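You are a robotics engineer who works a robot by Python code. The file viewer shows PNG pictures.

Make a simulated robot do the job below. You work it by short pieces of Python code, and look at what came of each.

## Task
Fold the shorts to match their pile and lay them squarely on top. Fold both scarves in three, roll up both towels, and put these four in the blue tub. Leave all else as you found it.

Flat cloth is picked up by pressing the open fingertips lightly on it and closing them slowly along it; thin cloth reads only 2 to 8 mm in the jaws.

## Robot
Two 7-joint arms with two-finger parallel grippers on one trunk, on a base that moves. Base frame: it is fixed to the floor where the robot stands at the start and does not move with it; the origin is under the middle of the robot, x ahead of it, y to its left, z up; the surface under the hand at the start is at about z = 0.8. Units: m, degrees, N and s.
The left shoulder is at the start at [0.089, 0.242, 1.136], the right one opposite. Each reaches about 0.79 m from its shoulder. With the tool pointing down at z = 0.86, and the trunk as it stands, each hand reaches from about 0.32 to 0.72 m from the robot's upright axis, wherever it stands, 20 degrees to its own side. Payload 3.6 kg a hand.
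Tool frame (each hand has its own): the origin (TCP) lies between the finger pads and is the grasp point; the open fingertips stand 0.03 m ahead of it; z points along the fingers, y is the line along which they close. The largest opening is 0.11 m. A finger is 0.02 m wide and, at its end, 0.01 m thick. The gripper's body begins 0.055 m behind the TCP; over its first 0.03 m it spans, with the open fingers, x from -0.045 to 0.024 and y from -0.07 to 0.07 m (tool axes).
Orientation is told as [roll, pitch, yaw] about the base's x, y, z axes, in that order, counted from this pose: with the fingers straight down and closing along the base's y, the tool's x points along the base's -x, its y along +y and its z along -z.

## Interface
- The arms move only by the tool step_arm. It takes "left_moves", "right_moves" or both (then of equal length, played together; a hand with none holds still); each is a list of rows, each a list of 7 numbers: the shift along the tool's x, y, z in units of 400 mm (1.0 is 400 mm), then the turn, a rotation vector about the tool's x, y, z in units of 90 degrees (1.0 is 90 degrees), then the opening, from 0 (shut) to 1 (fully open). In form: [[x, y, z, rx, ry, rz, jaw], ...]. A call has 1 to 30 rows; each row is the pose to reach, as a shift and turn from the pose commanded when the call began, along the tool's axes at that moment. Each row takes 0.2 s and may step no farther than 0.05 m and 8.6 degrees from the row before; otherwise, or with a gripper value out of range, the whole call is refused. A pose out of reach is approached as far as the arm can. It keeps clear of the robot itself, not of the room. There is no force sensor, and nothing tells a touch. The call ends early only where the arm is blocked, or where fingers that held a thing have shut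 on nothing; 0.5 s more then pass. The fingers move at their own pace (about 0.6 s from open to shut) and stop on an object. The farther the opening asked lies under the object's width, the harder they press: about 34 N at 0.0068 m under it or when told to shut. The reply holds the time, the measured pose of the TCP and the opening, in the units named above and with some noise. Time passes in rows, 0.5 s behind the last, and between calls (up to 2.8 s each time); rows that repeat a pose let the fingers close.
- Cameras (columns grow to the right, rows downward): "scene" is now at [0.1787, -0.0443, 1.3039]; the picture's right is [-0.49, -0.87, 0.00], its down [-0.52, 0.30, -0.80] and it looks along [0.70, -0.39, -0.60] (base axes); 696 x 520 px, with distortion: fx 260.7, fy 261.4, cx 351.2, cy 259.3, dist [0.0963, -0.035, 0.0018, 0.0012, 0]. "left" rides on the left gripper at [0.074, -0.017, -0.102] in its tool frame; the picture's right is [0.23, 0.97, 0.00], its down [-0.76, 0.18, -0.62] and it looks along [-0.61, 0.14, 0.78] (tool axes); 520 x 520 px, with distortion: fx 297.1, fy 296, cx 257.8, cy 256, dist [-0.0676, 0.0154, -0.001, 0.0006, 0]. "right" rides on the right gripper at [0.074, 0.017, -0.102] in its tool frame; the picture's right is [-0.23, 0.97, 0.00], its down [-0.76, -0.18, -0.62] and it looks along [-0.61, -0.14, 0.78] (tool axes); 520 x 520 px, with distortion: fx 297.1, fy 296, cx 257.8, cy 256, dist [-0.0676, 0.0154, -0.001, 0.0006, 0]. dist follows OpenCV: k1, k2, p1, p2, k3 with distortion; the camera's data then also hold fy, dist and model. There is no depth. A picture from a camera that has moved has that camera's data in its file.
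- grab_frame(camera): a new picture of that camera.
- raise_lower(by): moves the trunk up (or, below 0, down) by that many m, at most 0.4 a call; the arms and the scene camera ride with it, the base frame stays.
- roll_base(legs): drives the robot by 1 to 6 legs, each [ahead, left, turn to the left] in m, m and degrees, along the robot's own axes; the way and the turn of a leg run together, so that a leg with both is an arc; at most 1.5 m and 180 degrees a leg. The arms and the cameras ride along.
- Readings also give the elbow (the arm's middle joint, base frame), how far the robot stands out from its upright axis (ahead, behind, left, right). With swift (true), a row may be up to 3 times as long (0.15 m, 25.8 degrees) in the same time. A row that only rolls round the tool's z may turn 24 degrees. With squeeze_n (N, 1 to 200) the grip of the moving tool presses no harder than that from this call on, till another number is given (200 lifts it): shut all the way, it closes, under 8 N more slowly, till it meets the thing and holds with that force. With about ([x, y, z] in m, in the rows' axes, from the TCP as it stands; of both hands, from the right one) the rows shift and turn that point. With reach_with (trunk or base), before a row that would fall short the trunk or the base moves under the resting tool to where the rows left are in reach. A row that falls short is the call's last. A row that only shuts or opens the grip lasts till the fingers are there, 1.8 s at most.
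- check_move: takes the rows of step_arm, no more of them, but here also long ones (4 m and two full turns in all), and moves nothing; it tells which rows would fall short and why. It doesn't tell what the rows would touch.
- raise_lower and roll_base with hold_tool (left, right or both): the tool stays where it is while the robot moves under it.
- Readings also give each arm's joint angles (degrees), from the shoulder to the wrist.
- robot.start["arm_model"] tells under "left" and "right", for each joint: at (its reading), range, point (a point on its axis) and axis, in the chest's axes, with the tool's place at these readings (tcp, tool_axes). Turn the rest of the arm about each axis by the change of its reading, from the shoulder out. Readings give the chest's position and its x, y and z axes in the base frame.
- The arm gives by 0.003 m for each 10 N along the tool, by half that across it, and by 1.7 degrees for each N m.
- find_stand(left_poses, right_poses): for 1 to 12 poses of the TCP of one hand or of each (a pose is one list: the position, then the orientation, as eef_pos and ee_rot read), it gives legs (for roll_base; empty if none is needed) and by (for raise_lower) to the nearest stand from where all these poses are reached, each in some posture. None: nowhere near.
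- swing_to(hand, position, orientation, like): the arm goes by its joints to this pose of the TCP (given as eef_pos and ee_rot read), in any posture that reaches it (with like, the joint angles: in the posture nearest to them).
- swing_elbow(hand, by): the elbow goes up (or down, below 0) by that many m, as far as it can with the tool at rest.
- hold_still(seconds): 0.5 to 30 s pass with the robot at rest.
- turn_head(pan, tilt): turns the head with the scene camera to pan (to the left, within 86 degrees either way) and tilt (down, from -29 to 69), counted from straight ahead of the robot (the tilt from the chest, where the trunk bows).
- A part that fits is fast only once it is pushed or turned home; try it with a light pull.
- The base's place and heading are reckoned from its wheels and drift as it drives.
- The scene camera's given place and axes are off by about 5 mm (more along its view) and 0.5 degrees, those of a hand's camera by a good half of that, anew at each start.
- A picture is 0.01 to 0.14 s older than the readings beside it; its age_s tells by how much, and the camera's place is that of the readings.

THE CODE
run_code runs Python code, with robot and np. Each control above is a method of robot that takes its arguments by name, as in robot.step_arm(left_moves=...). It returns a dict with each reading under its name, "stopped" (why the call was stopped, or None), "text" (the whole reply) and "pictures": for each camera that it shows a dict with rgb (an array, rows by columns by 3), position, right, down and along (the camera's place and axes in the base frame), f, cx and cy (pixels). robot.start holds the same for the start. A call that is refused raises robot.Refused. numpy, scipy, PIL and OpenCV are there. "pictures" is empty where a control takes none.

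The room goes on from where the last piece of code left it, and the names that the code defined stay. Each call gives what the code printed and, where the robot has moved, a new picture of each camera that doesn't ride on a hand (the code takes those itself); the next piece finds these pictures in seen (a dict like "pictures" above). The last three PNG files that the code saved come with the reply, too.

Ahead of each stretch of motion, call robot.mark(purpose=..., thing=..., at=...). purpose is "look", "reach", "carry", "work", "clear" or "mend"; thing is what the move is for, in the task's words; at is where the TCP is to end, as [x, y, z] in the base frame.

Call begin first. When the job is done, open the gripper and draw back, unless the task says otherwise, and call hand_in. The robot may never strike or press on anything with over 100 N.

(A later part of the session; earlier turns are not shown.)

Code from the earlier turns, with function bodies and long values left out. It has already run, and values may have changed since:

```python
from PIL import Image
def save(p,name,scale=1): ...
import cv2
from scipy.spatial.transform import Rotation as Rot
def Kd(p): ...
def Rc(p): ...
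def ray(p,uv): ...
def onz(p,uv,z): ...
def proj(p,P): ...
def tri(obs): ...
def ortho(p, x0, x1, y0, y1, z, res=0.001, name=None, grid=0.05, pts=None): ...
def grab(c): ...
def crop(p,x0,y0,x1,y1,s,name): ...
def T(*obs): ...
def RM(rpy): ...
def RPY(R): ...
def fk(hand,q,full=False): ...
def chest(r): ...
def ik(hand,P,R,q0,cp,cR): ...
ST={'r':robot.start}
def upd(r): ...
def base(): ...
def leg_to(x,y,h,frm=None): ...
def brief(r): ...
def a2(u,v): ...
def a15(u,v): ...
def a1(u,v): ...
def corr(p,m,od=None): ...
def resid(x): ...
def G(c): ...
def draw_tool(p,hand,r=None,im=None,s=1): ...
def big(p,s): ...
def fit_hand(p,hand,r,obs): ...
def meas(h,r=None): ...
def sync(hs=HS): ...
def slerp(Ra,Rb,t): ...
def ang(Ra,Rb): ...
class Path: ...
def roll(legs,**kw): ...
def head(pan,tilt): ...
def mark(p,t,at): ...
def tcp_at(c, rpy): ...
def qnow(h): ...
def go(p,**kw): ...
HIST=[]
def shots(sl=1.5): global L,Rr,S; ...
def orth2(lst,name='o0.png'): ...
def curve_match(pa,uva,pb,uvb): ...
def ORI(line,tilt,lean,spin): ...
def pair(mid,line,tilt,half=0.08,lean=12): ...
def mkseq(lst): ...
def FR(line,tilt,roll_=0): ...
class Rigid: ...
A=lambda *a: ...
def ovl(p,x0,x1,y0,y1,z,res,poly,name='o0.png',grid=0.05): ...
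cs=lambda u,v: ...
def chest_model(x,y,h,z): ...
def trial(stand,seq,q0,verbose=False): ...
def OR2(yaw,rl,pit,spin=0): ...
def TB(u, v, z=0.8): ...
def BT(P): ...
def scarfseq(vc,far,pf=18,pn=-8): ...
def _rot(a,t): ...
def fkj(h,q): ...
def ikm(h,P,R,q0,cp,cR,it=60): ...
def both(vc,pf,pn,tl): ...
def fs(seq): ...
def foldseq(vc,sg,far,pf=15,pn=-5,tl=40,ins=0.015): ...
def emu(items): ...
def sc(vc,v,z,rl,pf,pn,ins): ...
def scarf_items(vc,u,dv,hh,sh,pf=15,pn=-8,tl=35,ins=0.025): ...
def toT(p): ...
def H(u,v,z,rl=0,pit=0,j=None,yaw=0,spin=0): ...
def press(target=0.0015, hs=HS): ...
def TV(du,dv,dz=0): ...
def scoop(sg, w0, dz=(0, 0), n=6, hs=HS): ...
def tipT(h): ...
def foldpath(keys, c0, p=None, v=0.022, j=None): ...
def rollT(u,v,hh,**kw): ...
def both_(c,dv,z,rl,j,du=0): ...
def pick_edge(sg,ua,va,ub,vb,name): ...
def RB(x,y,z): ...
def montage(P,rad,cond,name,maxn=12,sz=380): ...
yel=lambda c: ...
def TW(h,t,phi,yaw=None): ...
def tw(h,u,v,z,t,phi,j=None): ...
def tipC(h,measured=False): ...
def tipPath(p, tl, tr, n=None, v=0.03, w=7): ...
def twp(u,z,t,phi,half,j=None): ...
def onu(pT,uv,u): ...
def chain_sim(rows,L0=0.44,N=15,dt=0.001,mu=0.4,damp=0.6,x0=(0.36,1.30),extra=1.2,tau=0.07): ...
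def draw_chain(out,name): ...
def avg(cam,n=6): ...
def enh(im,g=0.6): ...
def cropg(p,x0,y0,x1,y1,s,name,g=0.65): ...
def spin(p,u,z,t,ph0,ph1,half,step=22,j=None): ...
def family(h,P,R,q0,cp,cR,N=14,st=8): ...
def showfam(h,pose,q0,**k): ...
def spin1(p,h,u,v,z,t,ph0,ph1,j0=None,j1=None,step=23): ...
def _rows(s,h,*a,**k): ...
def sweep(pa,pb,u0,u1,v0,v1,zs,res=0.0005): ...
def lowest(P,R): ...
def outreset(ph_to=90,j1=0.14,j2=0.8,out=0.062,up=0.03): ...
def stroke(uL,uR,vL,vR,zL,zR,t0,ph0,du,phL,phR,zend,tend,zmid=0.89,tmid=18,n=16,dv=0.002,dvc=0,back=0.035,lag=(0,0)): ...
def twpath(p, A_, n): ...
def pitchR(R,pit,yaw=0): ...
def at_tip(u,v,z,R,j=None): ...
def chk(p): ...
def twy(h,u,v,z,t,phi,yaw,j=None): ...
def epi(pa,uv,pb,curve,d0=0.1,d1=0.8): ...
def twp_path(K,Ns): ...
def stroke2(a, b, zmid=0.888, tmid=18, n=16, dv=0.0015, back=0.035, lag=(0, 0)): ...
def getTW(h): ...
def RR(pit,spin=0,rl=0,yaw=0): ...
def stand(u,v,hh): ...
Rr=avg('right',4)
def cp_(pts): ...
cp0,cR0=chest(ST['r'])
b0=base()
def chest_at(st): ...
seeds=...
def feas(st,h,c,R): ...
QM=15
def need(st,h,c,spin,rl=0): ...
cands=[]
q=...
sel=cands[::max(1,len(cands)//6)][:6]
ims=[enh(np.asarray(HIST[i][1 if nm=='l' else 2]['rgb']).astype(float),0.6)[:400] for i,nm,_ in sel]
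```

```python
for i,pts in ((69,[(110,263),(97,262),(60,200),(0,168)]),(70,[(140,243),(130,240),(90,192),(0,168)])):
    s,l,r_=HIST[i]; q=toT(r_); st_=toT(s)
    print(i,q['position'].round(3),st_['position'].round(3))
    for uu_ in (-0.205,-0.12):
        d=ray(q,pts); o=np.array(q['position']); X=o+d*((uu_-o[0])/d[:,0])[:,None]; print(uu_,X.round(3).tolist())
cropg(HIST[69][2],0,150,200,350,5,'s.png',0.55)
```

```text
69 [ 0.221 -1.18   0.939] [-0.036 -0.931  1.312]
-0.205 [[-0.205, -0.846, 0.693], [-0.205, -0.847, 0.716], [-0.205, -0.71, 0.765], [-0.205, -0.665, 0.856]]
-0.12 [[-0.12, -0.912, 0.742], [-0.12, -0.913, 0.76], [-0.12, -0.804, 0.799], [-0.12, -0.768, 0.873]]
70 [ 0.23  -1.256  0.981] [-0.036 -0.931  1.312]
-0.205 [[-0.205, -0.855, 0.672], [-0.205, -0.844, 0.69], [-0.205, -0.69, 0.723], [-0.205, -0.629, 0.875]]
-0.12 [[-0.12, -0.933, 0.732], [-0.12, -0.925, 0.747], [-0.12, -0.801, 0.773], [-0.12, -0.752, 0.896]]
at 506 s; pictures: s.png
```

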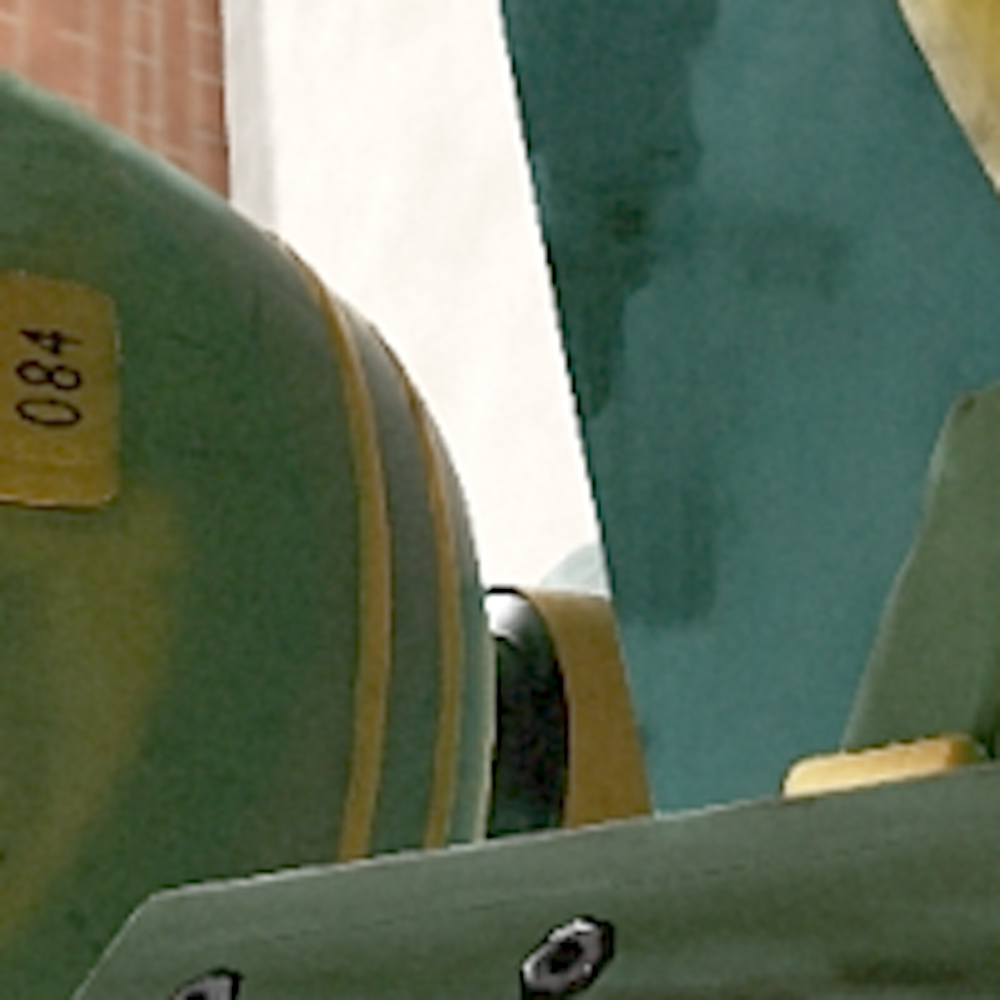

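```python
ty=H(0.487,-1.240,0.7995,0,11,0.85,0,-180)
mark('reach','yellow towel (rolled)',ty[0])
p=Path().to(r=H(0.484,-1.240,0.85,0,11,0.85,0,-180),n=2).to(r=ty,n=3)
p.to(r=(ty[0],ty[1],0.55),n=2).to(r=(ty[0],ty[1],0.18),n=1)
ok=go(p)
shots()
```

```text
right [0.9251, -0.8625, 0.8318] [0.2, 10.7, -173.5] w 0.0215 err mm [-0.1  1.1  0.9] q [  74.    8.  -45.   34.   68.  -94. -137.]
at 508 s; pictures: scene, h.png
```

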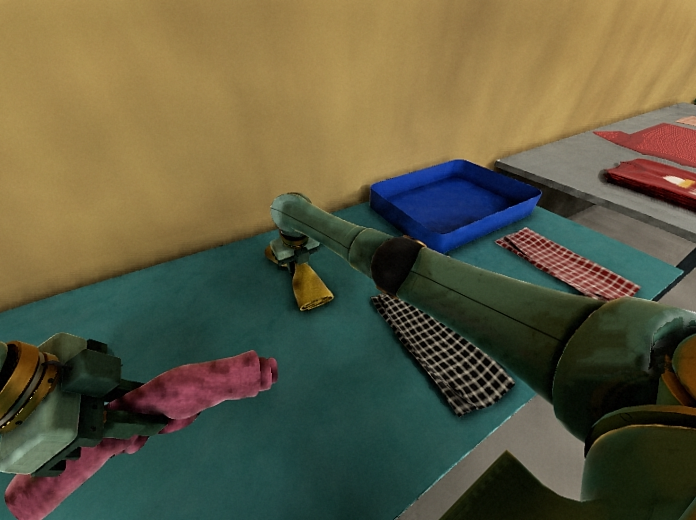

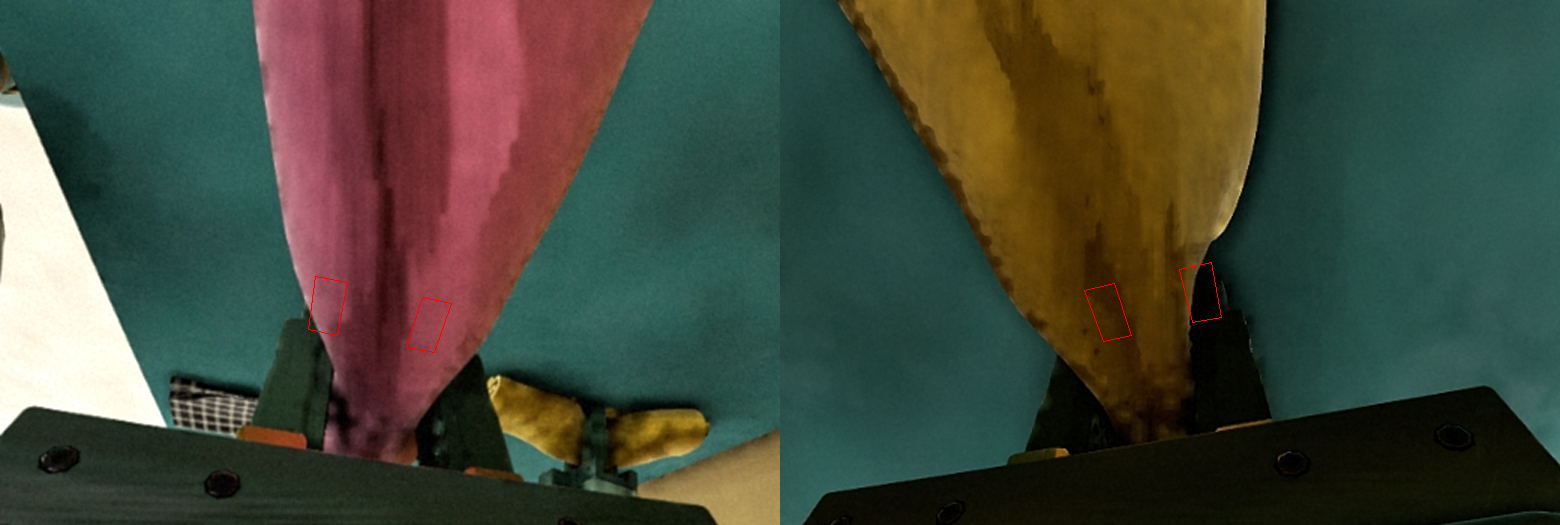

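```python
S=avg('scene',8); St=toT(S)
a=ortho(St,0.25,0.78,-2.2,-1.5,0.80,0.001); b=ortho(St,0.25,0.78,-2.2,-1.5,0.868,0.001)
Image.fromarray(np.hstack([enh(a,0.55),enh(b,0.55)])).save('o.png')
for bv,hh in [(-1.62,20),(-1.66,20),(-1.70,20),(-1.66,28),(-1.70,28),(-1.66,35)]:
    st=stand(-0.215,bv,hh); print(bv,hh,[need(st,'right',TB(u_,v_,0.806),90,rl) for u_,v_,rl in ((0.60,-1.84,-11),(0.60,-1.75,0),(0.59,-1.93,0))])
for bv,hh in [(-1.70,-20),(-1.75,-20),(-1.75,-28),(-1.70,-28)]:
    st=stand(-0.215,bv,hh); print(bv,hh,[need(st,'left',TB(u_,v_,0.812),-90,rl) for u_,v_,rl in ((0.53,-1.84,-22),)])
print(RR(0,90,-11)[:,2],TV(0,-1,0))
```

```text
-1.62 20 [21, 24, 21]
-1.66 20 [24, 24, 21]
-1.7 20 [24, 27, 18]
-1.66 28 [15, 15, 12]
-1.7 28 [15, 18, 12]
-1.66 35 [9, 9, 9]
-1.7 -20 [21]
-1.75 -20 [15]
-1.75 -28 [3]
-1.7 -28 [9]
[ 0.0209 -0.1897 -0.9816] [ 0.1097 -0.994   0.    ]
at 508 s; pictures: o.png
```

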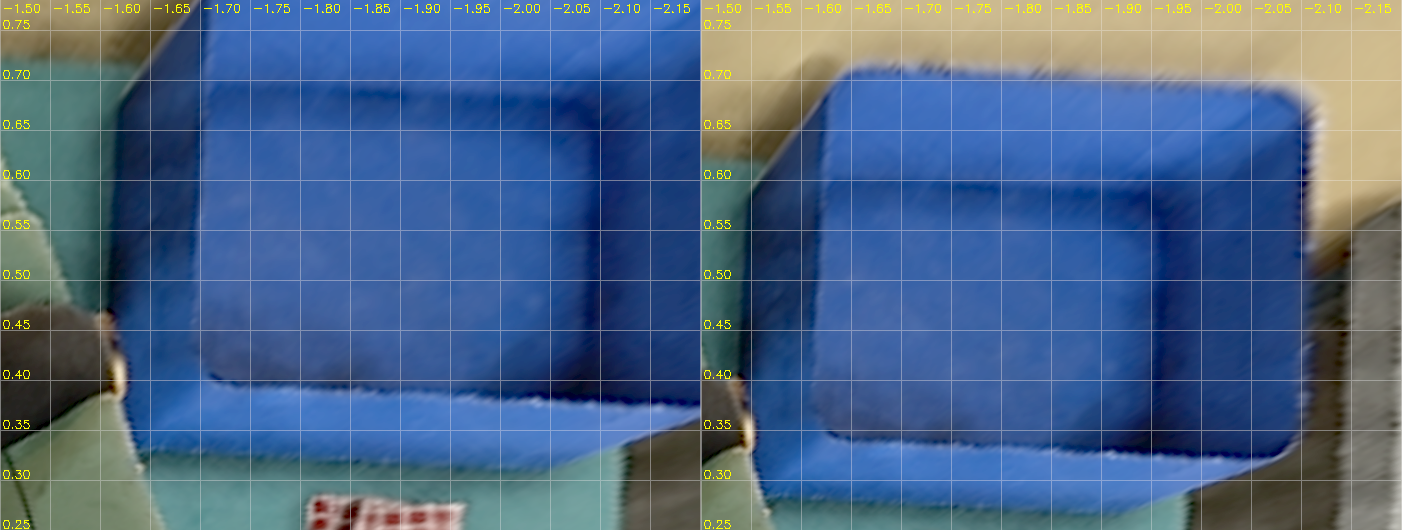

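```python
stY=stand(-0.215,-1.66,28)
def rel(pose,st):
    # pose wanted once the robot stands at st -> the same pose relative to the robot where it stands now
    b=base(); Rz=Rot.from_euler('z',b[2]-st[2],degrees=True).as_matrix()
    return (Rz@(pose[0]-[st[0],st[1],0])+[b[0],b[1],0],Rz@pose[1],pose[2])
def HT(u,v,z,pit,spin,rl,j): return at_tip(u,v,z,RR(pit,spin,rl),j)
above=HT(0.545,-1.84,0.985,17,87.7,-11,0.18)
tr=rel(above,stY); print(BT(tr[0]),tr[0][2])
p=Path().to(r=H(0.484,-1.24,0.84,0,11,0.18,0,-180),n=3).to(r=H(0.46,-1.25,0.93,0,11,0.18,0,-190),n=3)
mid=(p.last('right')[0]*0.5+tr[0]*0.5+[0,0,0.02],slerp(p.last('right')[1],tr[1],0.5),0.18)
p.to(r=mid).to(r=tr)
print(len(p),chk(p))
print(leg_to(*stY))
```

```text
[ 0.3799 -1.5416] 1.013162042323408
22 every row is in reach
[-0.17549375236197956, -0.6248018289891222, 29.599999999999998]
at 508 s; pictures: scene
```

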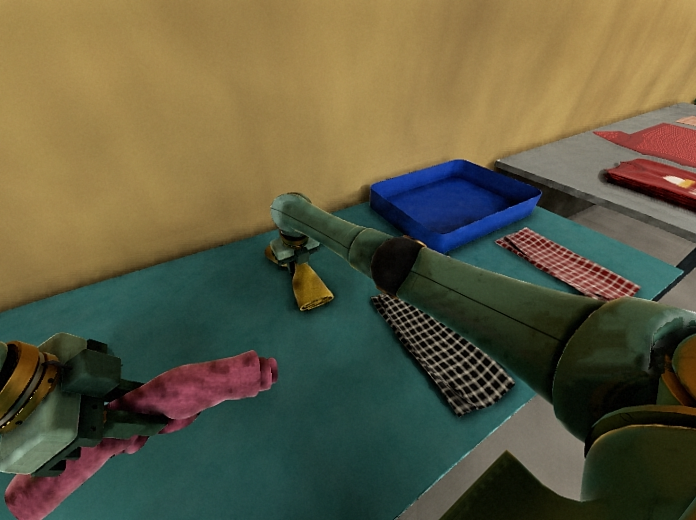

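```python
mark('carry','yellow towel (rolled) to the blue tub',above[0])
ok=go(p)
shots()
```

```text
right [0.848, -1.1751, 1.0138] [-17.3, 10.7, 64.5] w 0.0209 err mm [0.3 0.5 0.6] q [  71.   49.  -34.   74.   92. -136.   -8.]
at 514 s; pictures: scene, h.png
```

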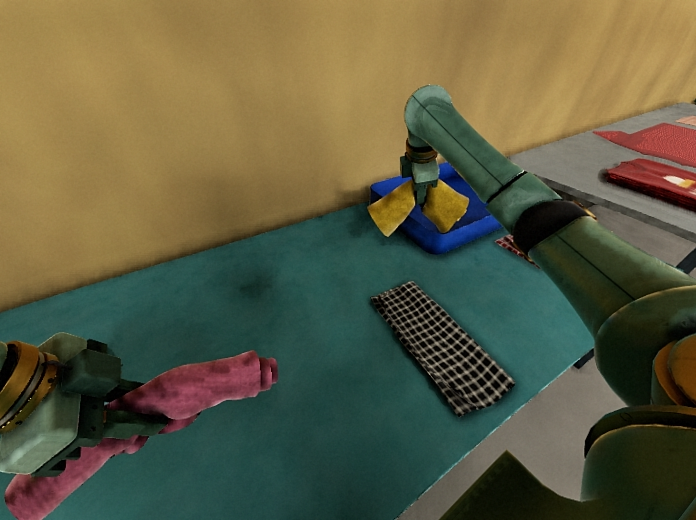

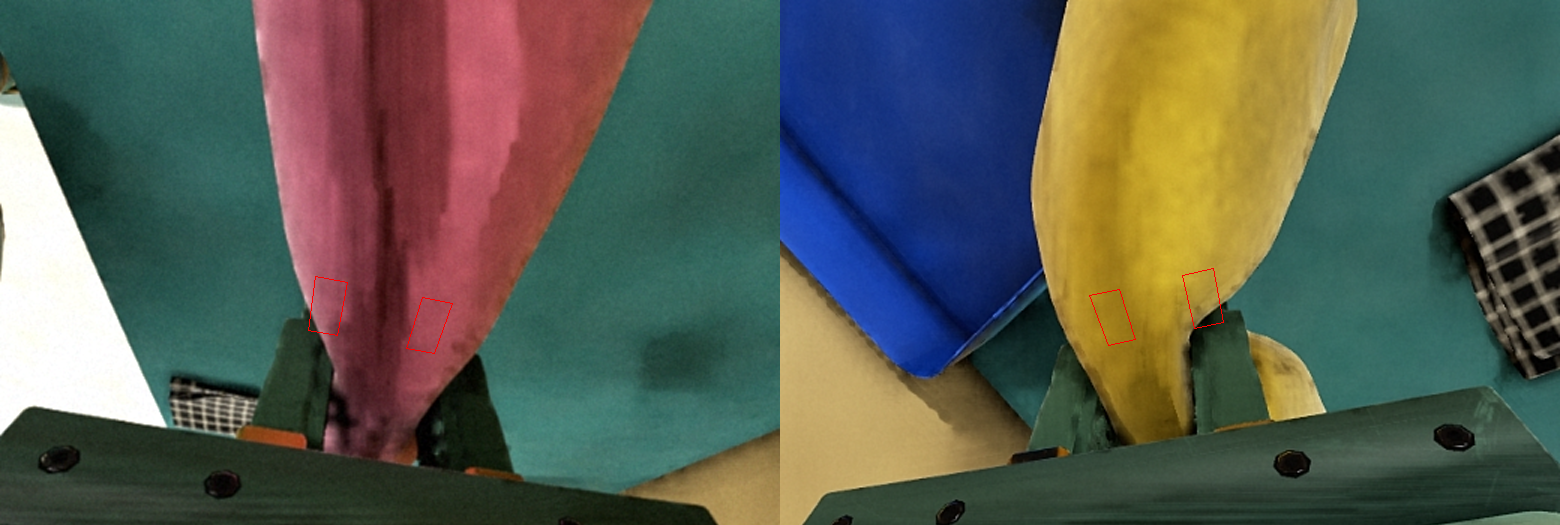

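```python
r=rollT(-0.215,-1.66,28)
shots()
S=avg('scene',8); St=toT(S)
Image.fromarray(enh(cv2.resize(S['rgb'].astype(np.float32),None,fx=2,fy=2,interpolation=cv2.INTER_CUBIC).clip(0,255),0.65)).save('s.png')
a=ortho(St,-0.12,0.78,-2.2,-1.5,0.80,0.001); b=ortho(St,-0.12,0.78,-2.2,-1.5,0.878,0.001)
Image.fromarray(np.hstack([enh(a,0.55),enh(b,0.55)])).save('o.png')
print(tipC('left'),tipC('right'),BT(base()))
```

```text
base [0.2667, -1.3465, 34.1] None
[ 0.0981 -1.382   0.9603] [ 0.5452 -1.8263  0.9861] [-0.2164 -1.6477]
at 520 s; pictures: scene, h.png, s.png, o.png
```

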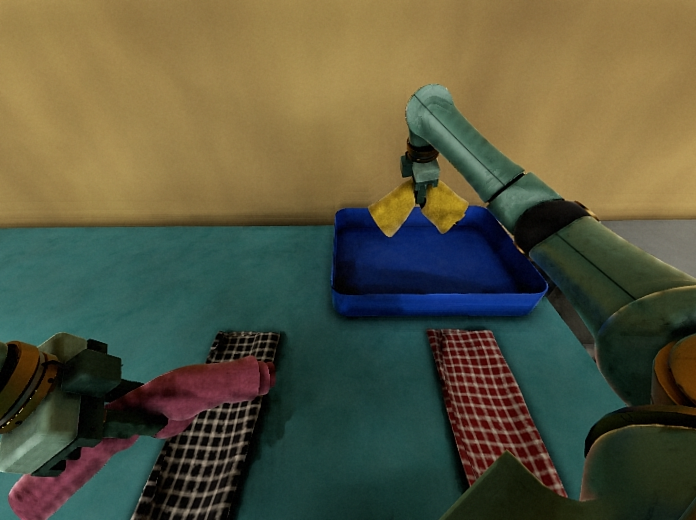

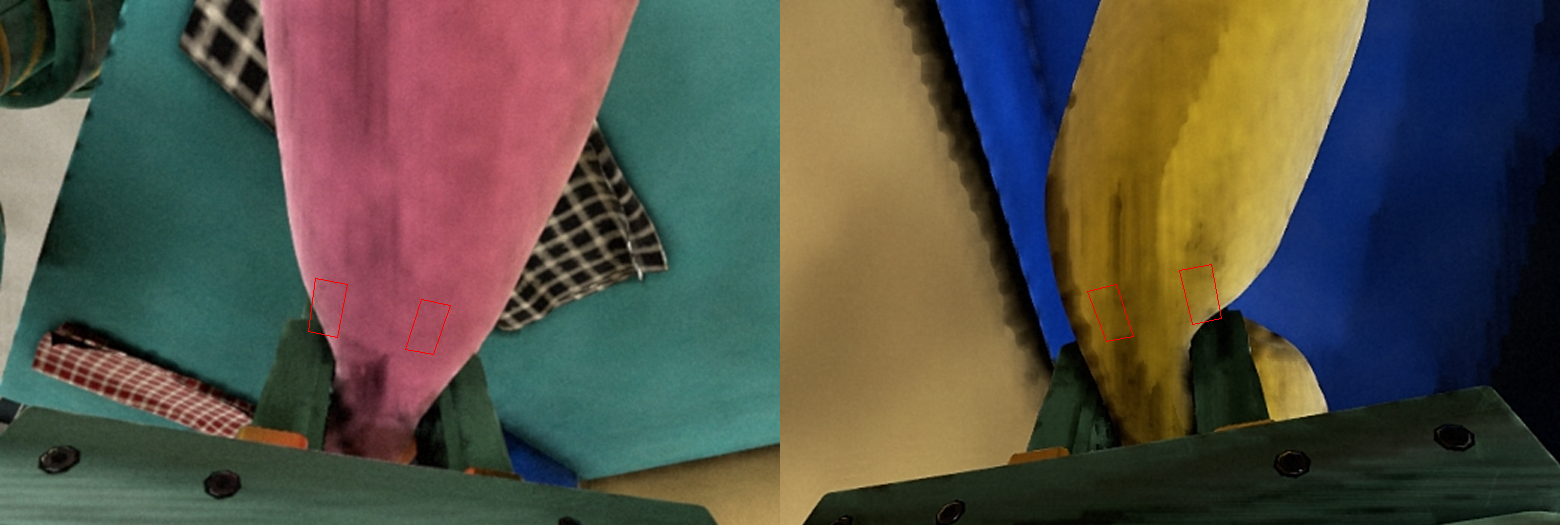

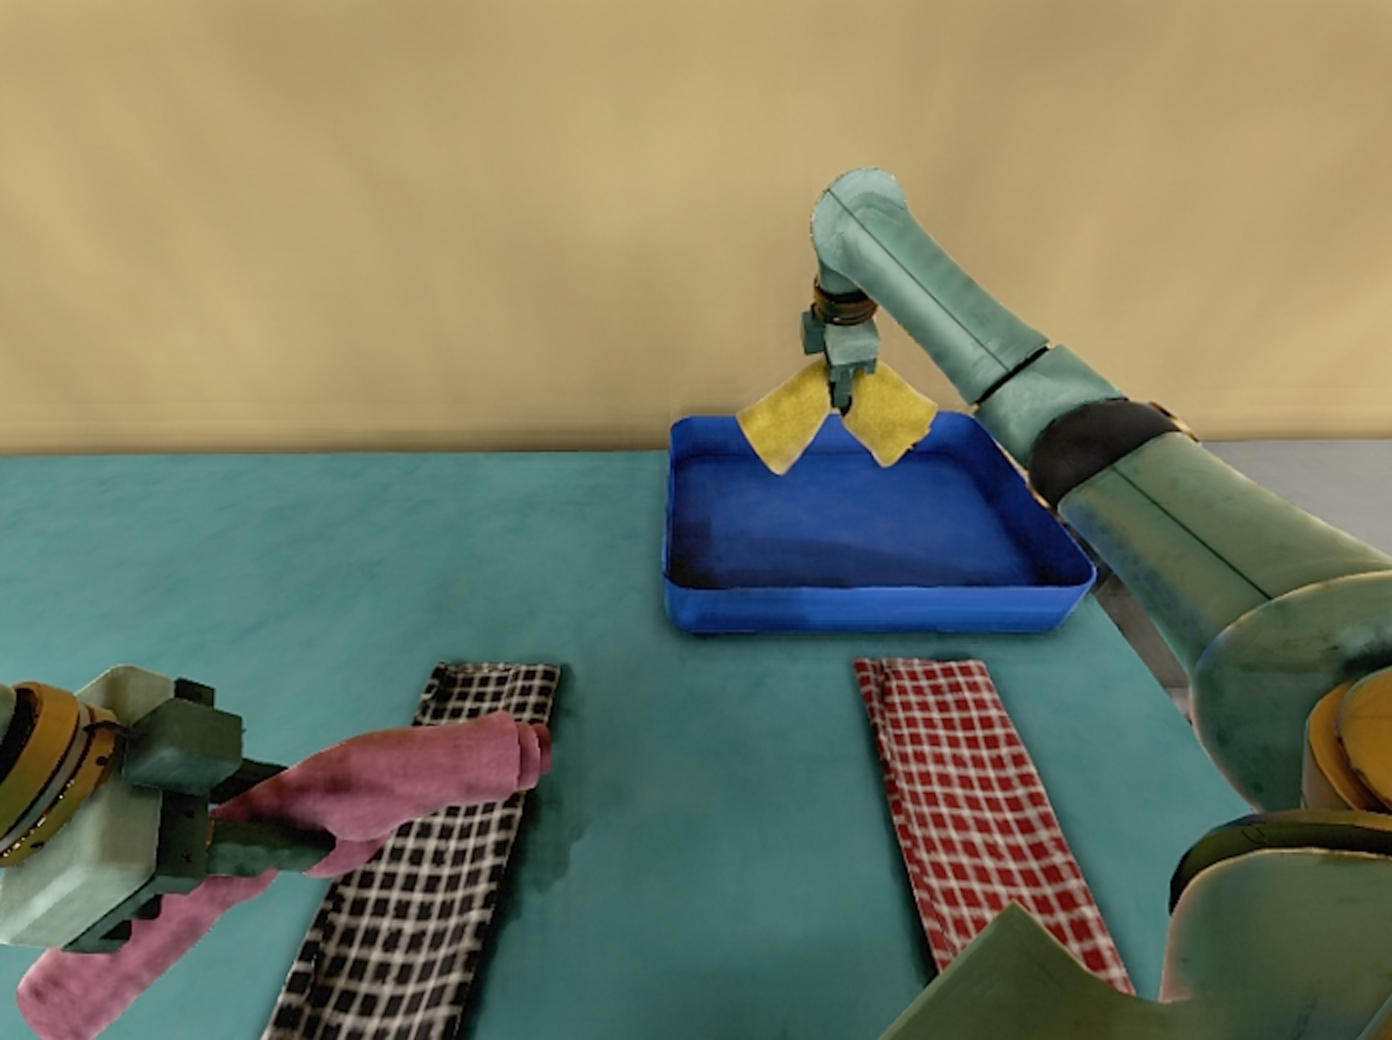

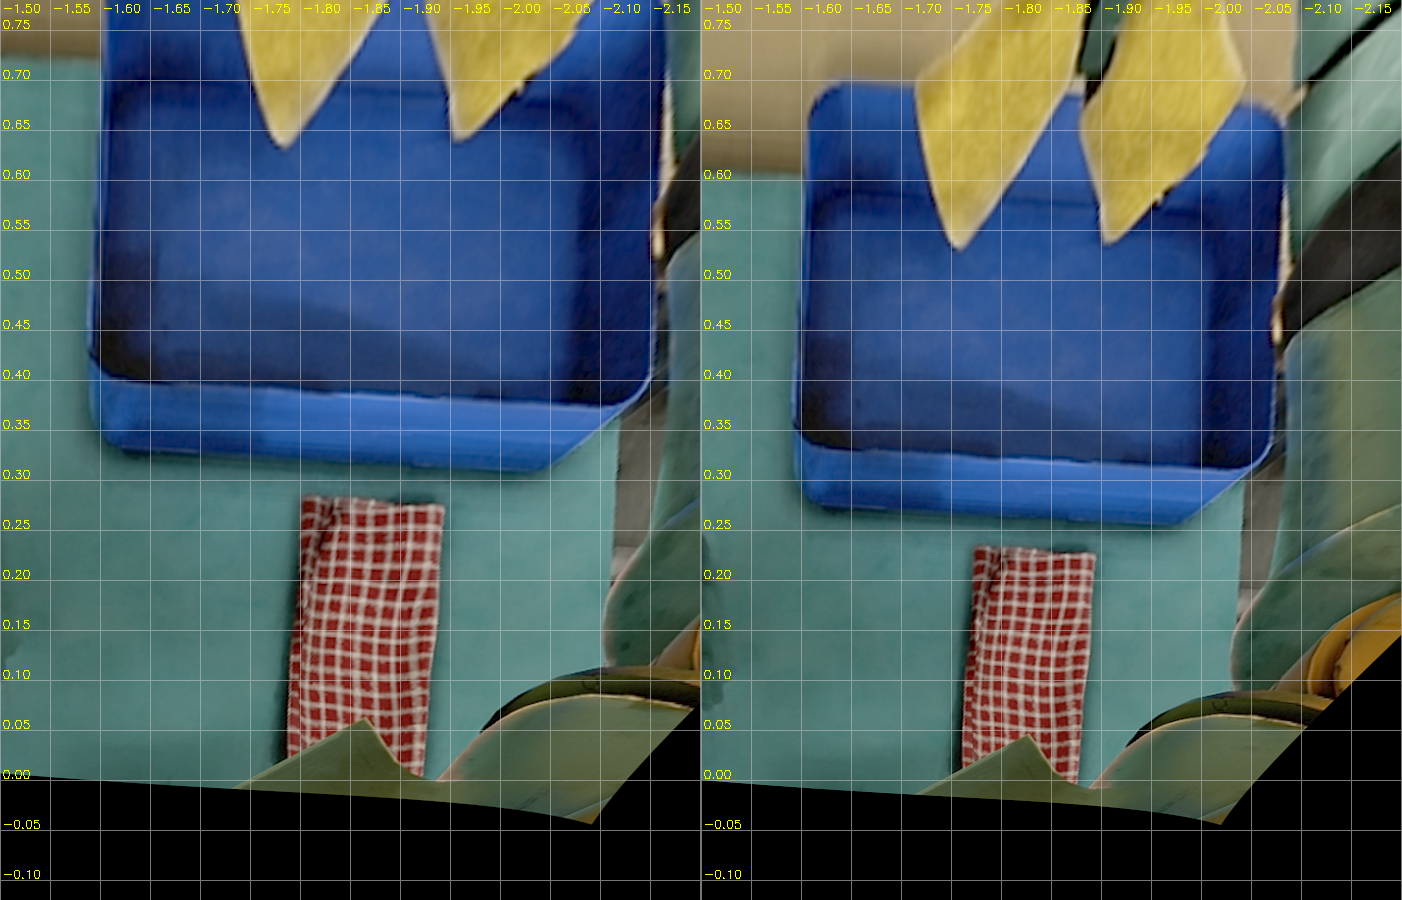

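```python
ty=HT(0.598,-1.838,0.814,17,87.1,-11,0.18)
mark('carry','yellow towel (rolled) into the blue tub',ty[0])
p=Path().to(r=HT(0.60,-1.838,0.93,17,87.1,-11,0.18),n=3).to(r=HT(0.606,-1.838,0.86,17,87.1,-11,0.18),n=5).to(r=HT(0.604,-1.838,0.825,17,87.1,-11,0.18),n=3).to(r=ty,n=2)
ok=go(p)
shots()
S=avg('scene',6); cropg(S,320,150,560,330,5,'s.png',0.6)
```

```text
right [1.0871, -1.4415, 0.8429] [-17.5, 10.2, 93.7] w 0.0208 err mm [-0.7  0.3  0.7] q [ 67.  38. -38.  40.  62. -91. -41.]
at 523 s; pictures: scene, h.png, s.png
```

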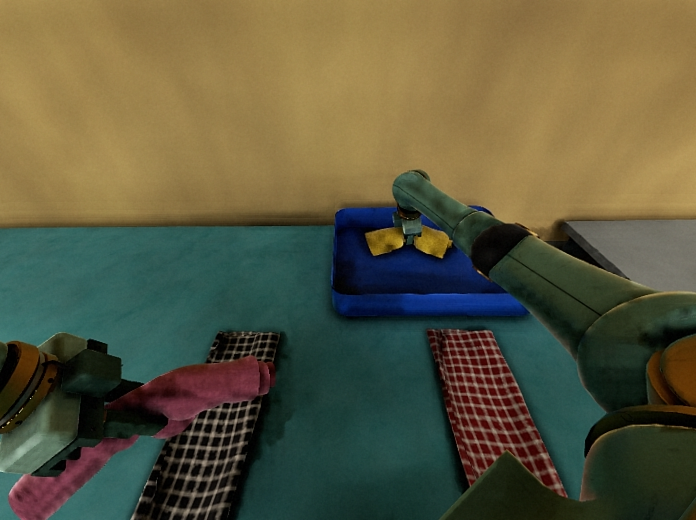

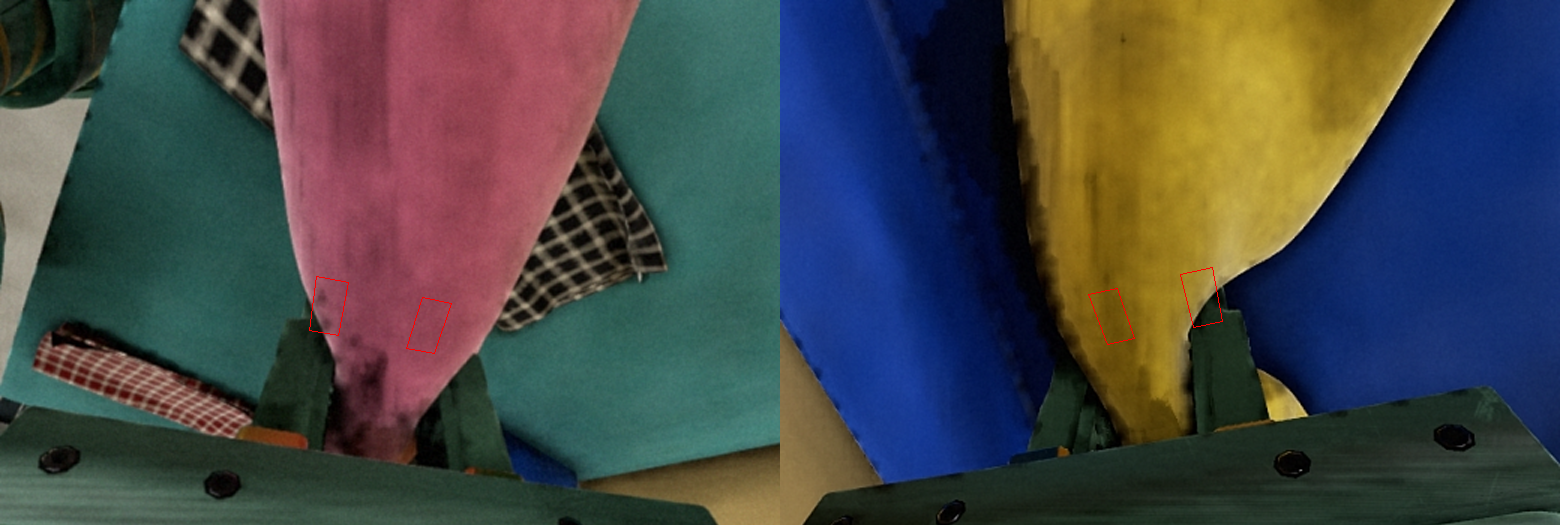

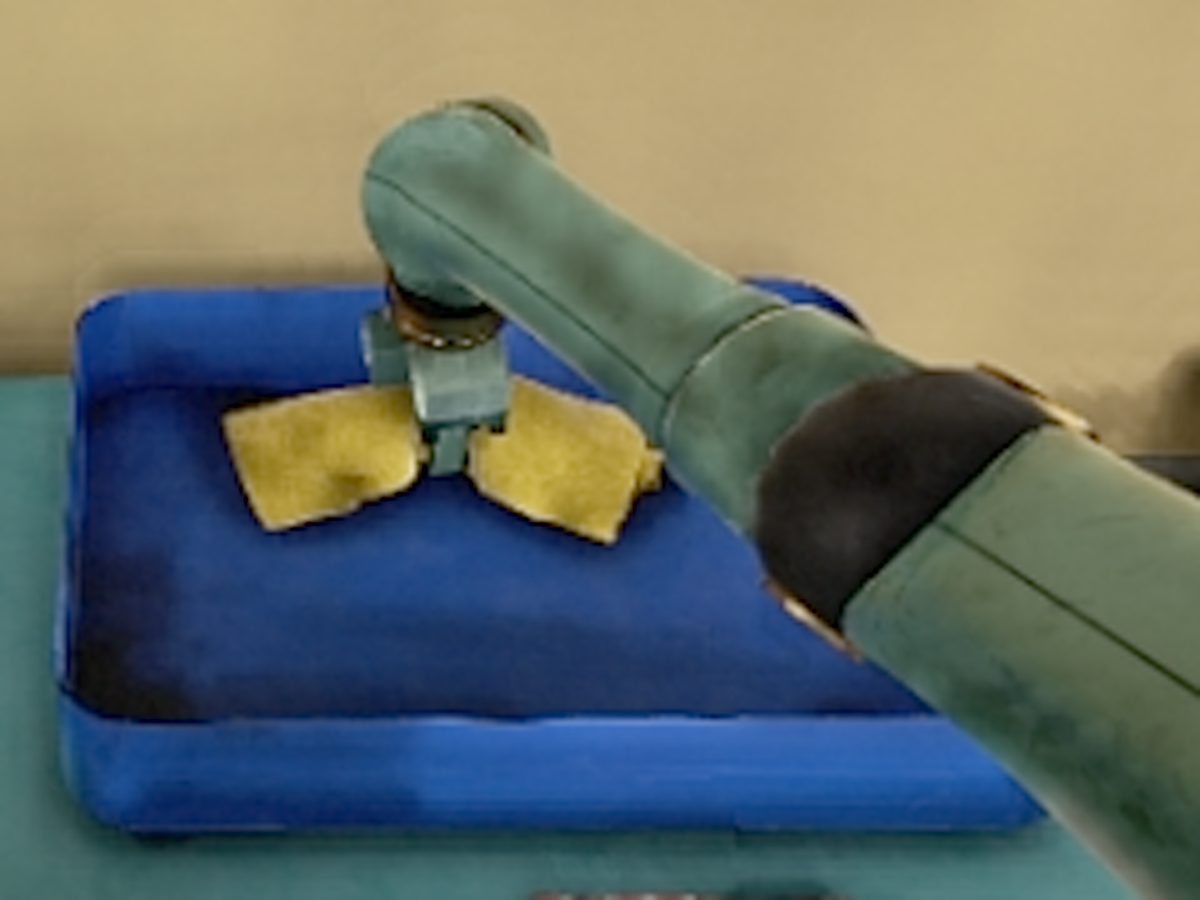

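```python
p=Path().to(r=HT(0.598,-1.838,0.820,17,87.1,-11,0.55),n=2).to(r=HT(0.596,-1.838,0.828,17,87.1,-11,0.9),n=2)
p.to(r=HT(0.578,-1.836,0.895,16,87.1,-8,0.95),n=3).to(r=HT(0.57,-1.87,0.915,15,87.1,0,1.0),n=2)
mark('clear','yellow towel (rolled)',p.p['right'][-1][0])
ok=go(p)
shots()
S=avg('scene',6); cropg(S,320,150,560,330,5,'s.png',0.6)
Rr=avg('right',4)
a=ortho(toT(Rr),0.42,0.72,-2.05,-1.62,0.82,0.0006); b=ortho(toT(S),0.42,0.72,-2.05,-1.62,0.82,0.0006)
Image.fromarray(np.hstack([enh(a,0.7),enh(b,0.6)])).save('o.png')
```

```text
right [1.065, -1.4805, 0.9449] [-15.2, -0.8, 93.7] w 0.1074 err mm [-0.   1.5  0.9] q [  64.   52.  -28.   61.   85. -111.  -31.]
at 526 s; pictures: scene, h.png, s.png, o.png
```

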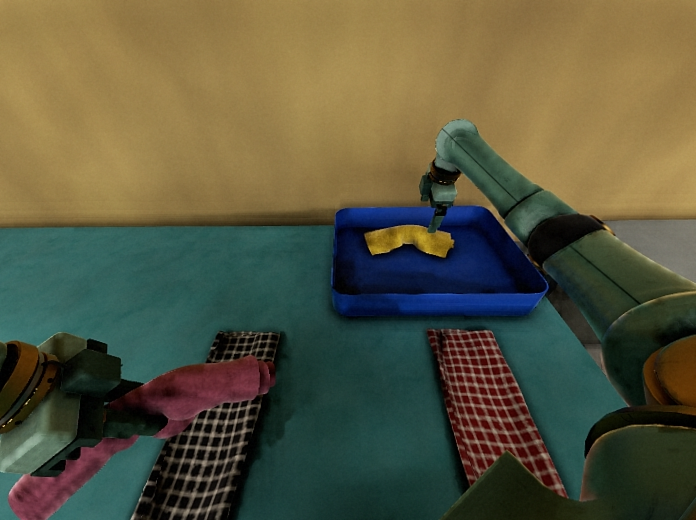

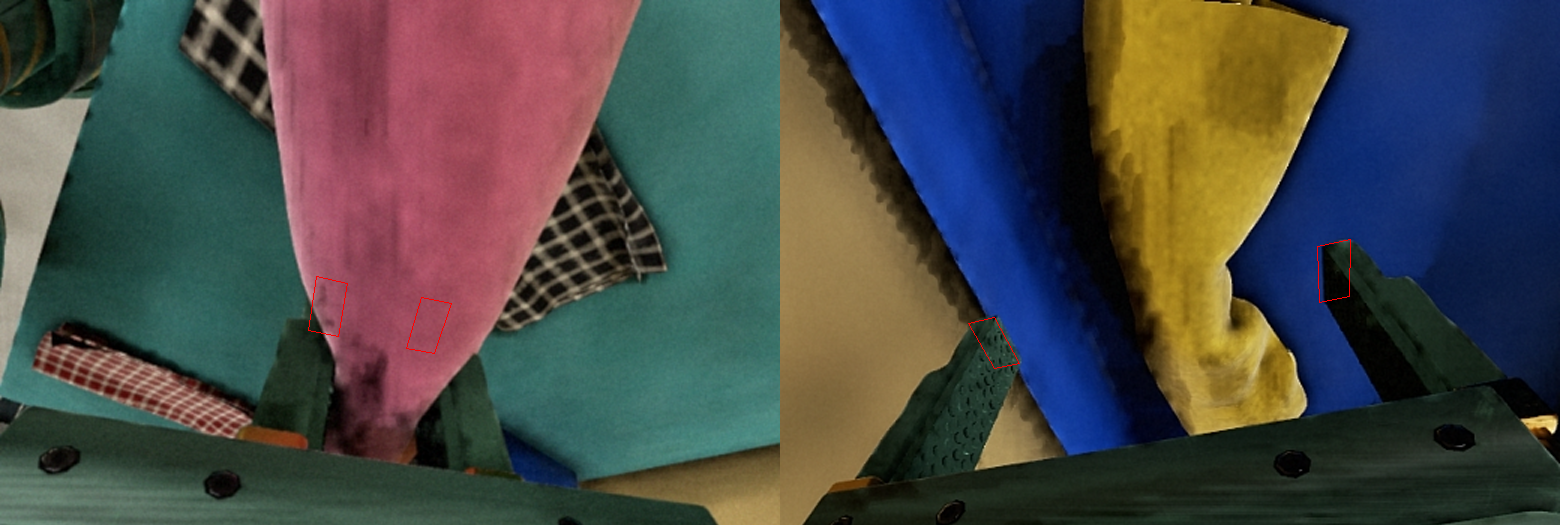

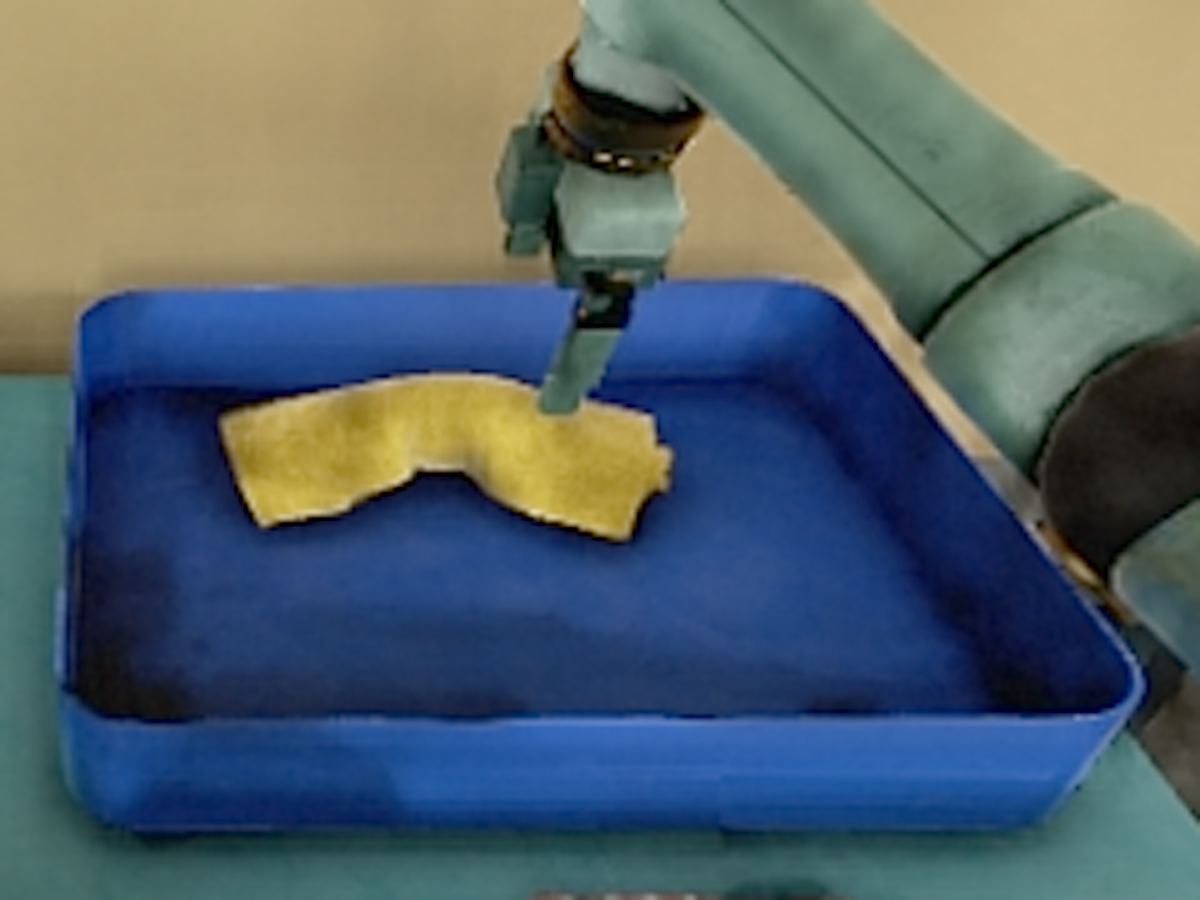

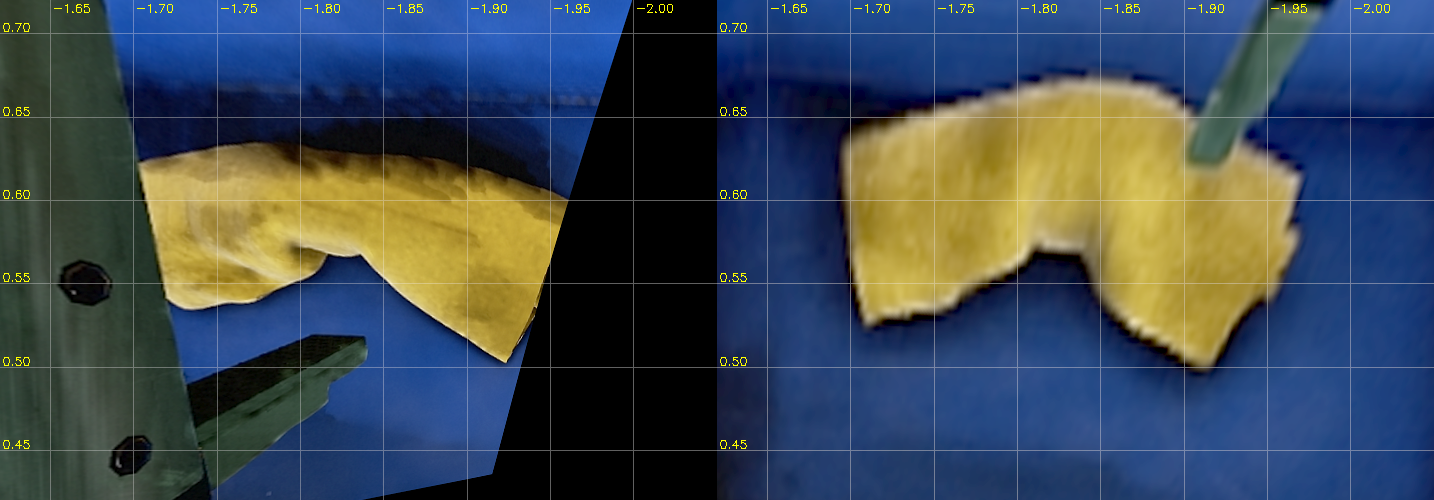

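```python
FL=0.805
def SQ(u,v,w,pit,spin,dz=0,fl=FL): 
    return HT(u,v,fl+dz+(w/2+0.01)*np.sin(np.radians(pit)),pit,spin,0,w/0.11)
p=Path().to(r=SQ(0.556,-1.905,0.11,11,72,0.065),n=3).to(r=SQ(0.561,-1.905,0.11,11,72),n=4)
p.to(r=SQ(0.585,-1.91,0.07,13,78),n=3).to(r=SQ(0.605,-1.917,0.04,16,86),n=4)
print(chk(p))
mark('work','yellow towel (round the roll)',p.p['right'][-1][0])
ok=go(p)
shots()
S=avg('scene',6); cropg(S,320,150,560,330,5,'s.png',0.6)
```

```text
every row is in reach
right [1.1037, -1.5242, 0.8426] [-15.8, -1.1, 92.4] w 0.0414 err mm [-0.8  0.7  0.5] q [ 71.  42. -31.  22.  70. -81. -63.]
at 530 s; pictures: scene, h.png, s.png
```

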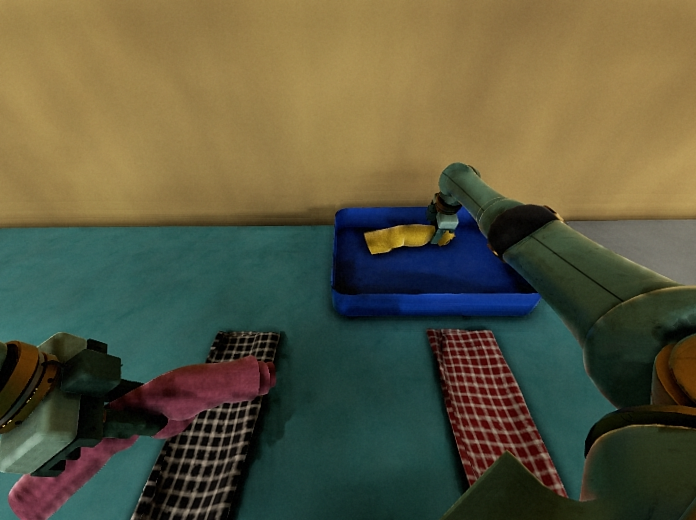

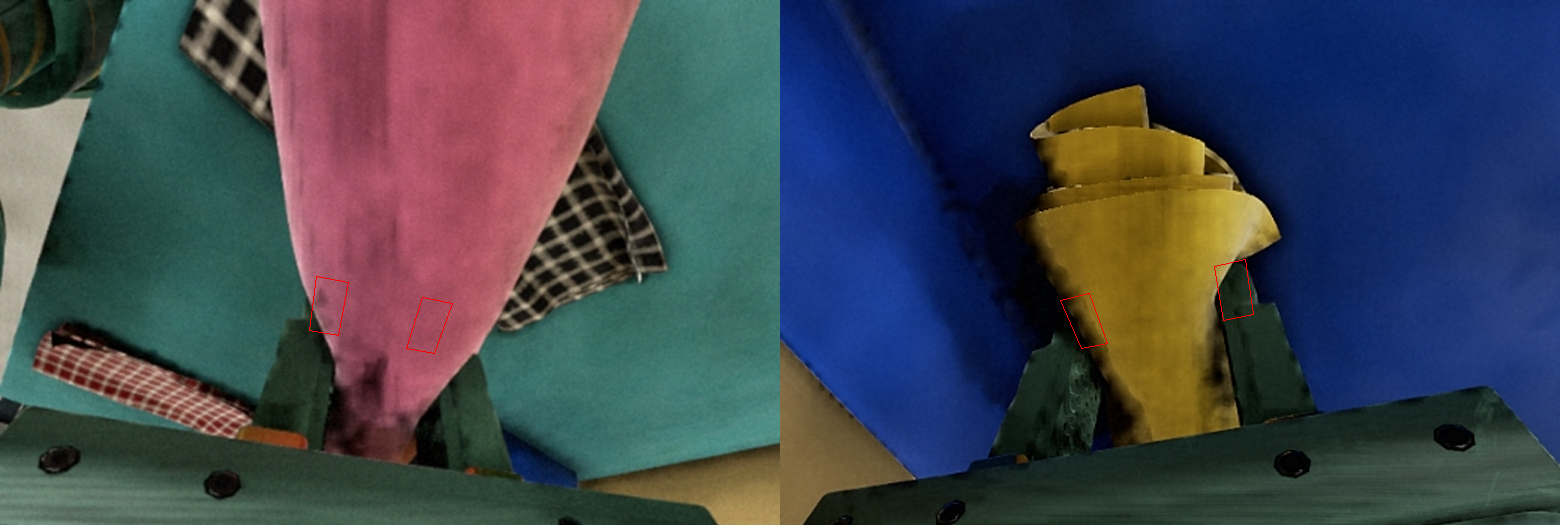

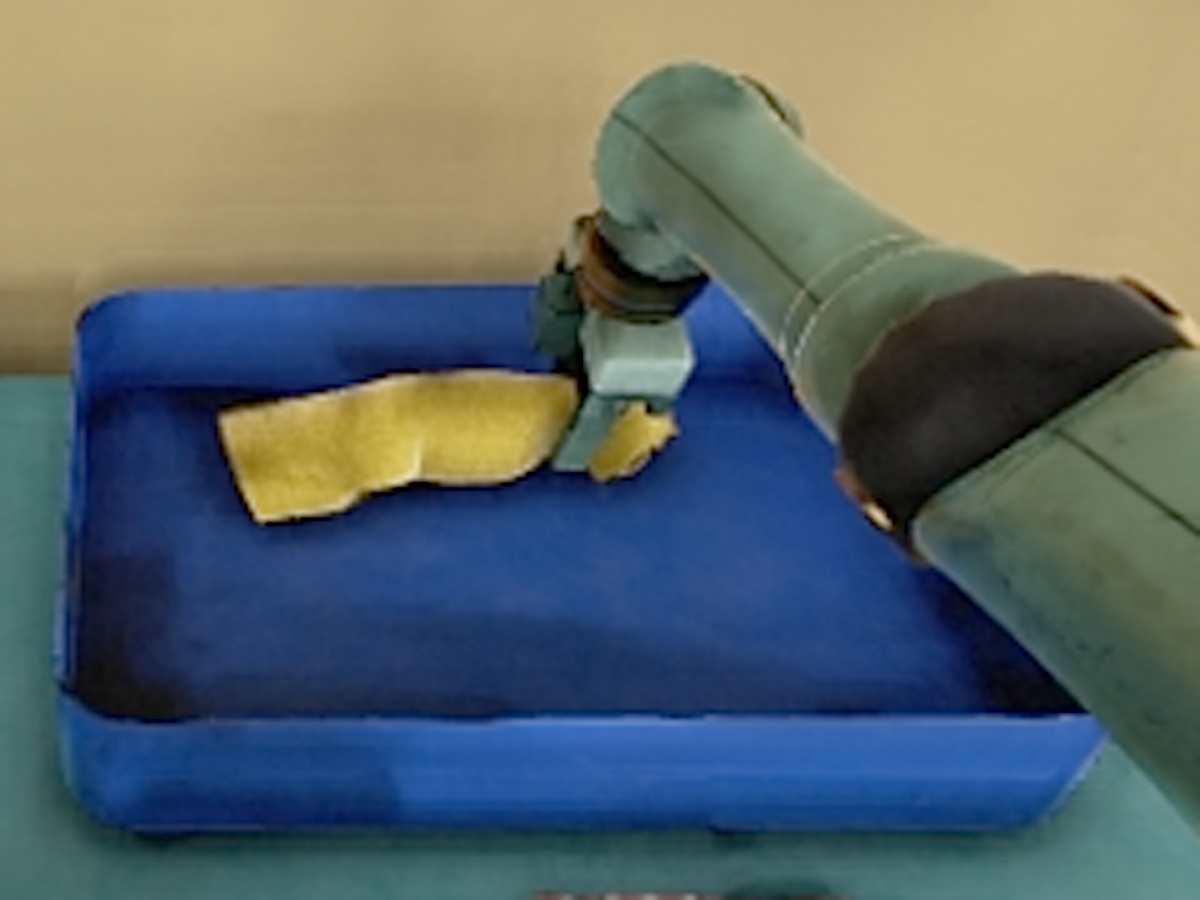

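```python
p=Path().to(r=SQ(0.602,-1.917,0.085,16,86),n=3).to(r=SQ(0.585,-1.905,0.10,15,87,0.08),n=3)
p.to(r=SQ(0.572,-1.75,0.11,14,95,0.075),n=4)
print(chk(p))
mark('work','yellow towel (round the roll)',SQ(0.61,-1.735,0.04,19,87)[0])
ok=go(p)
shots()
S=avg('scene',6); cropg(S,320,150,560,330,5,'s.png',0.6)
Rr=avg('right',4)
a=ortho(toT(Rr),0.42,0.72,-2.05,-1.62,0.82,0.0006); b=ortho(toT(S),0.42,0.72,-2.05,-1.62,0.82,0.0006)
Image.fromarray(np.hstack([enh(a,0.7),enh(b,0.6)])).save('o.png')
```

```text
every row is in reach
right [1.0538, -1.3614, 0.9255] [-13.8, 1.4, 101.1] w 0.1079 err mm [-0.6  1.1  0.7] q [  70.   37.  -33.   56.   78. -112.  -30.]
at 533 s; pictures: scene, h.png, s.png, o.png
```

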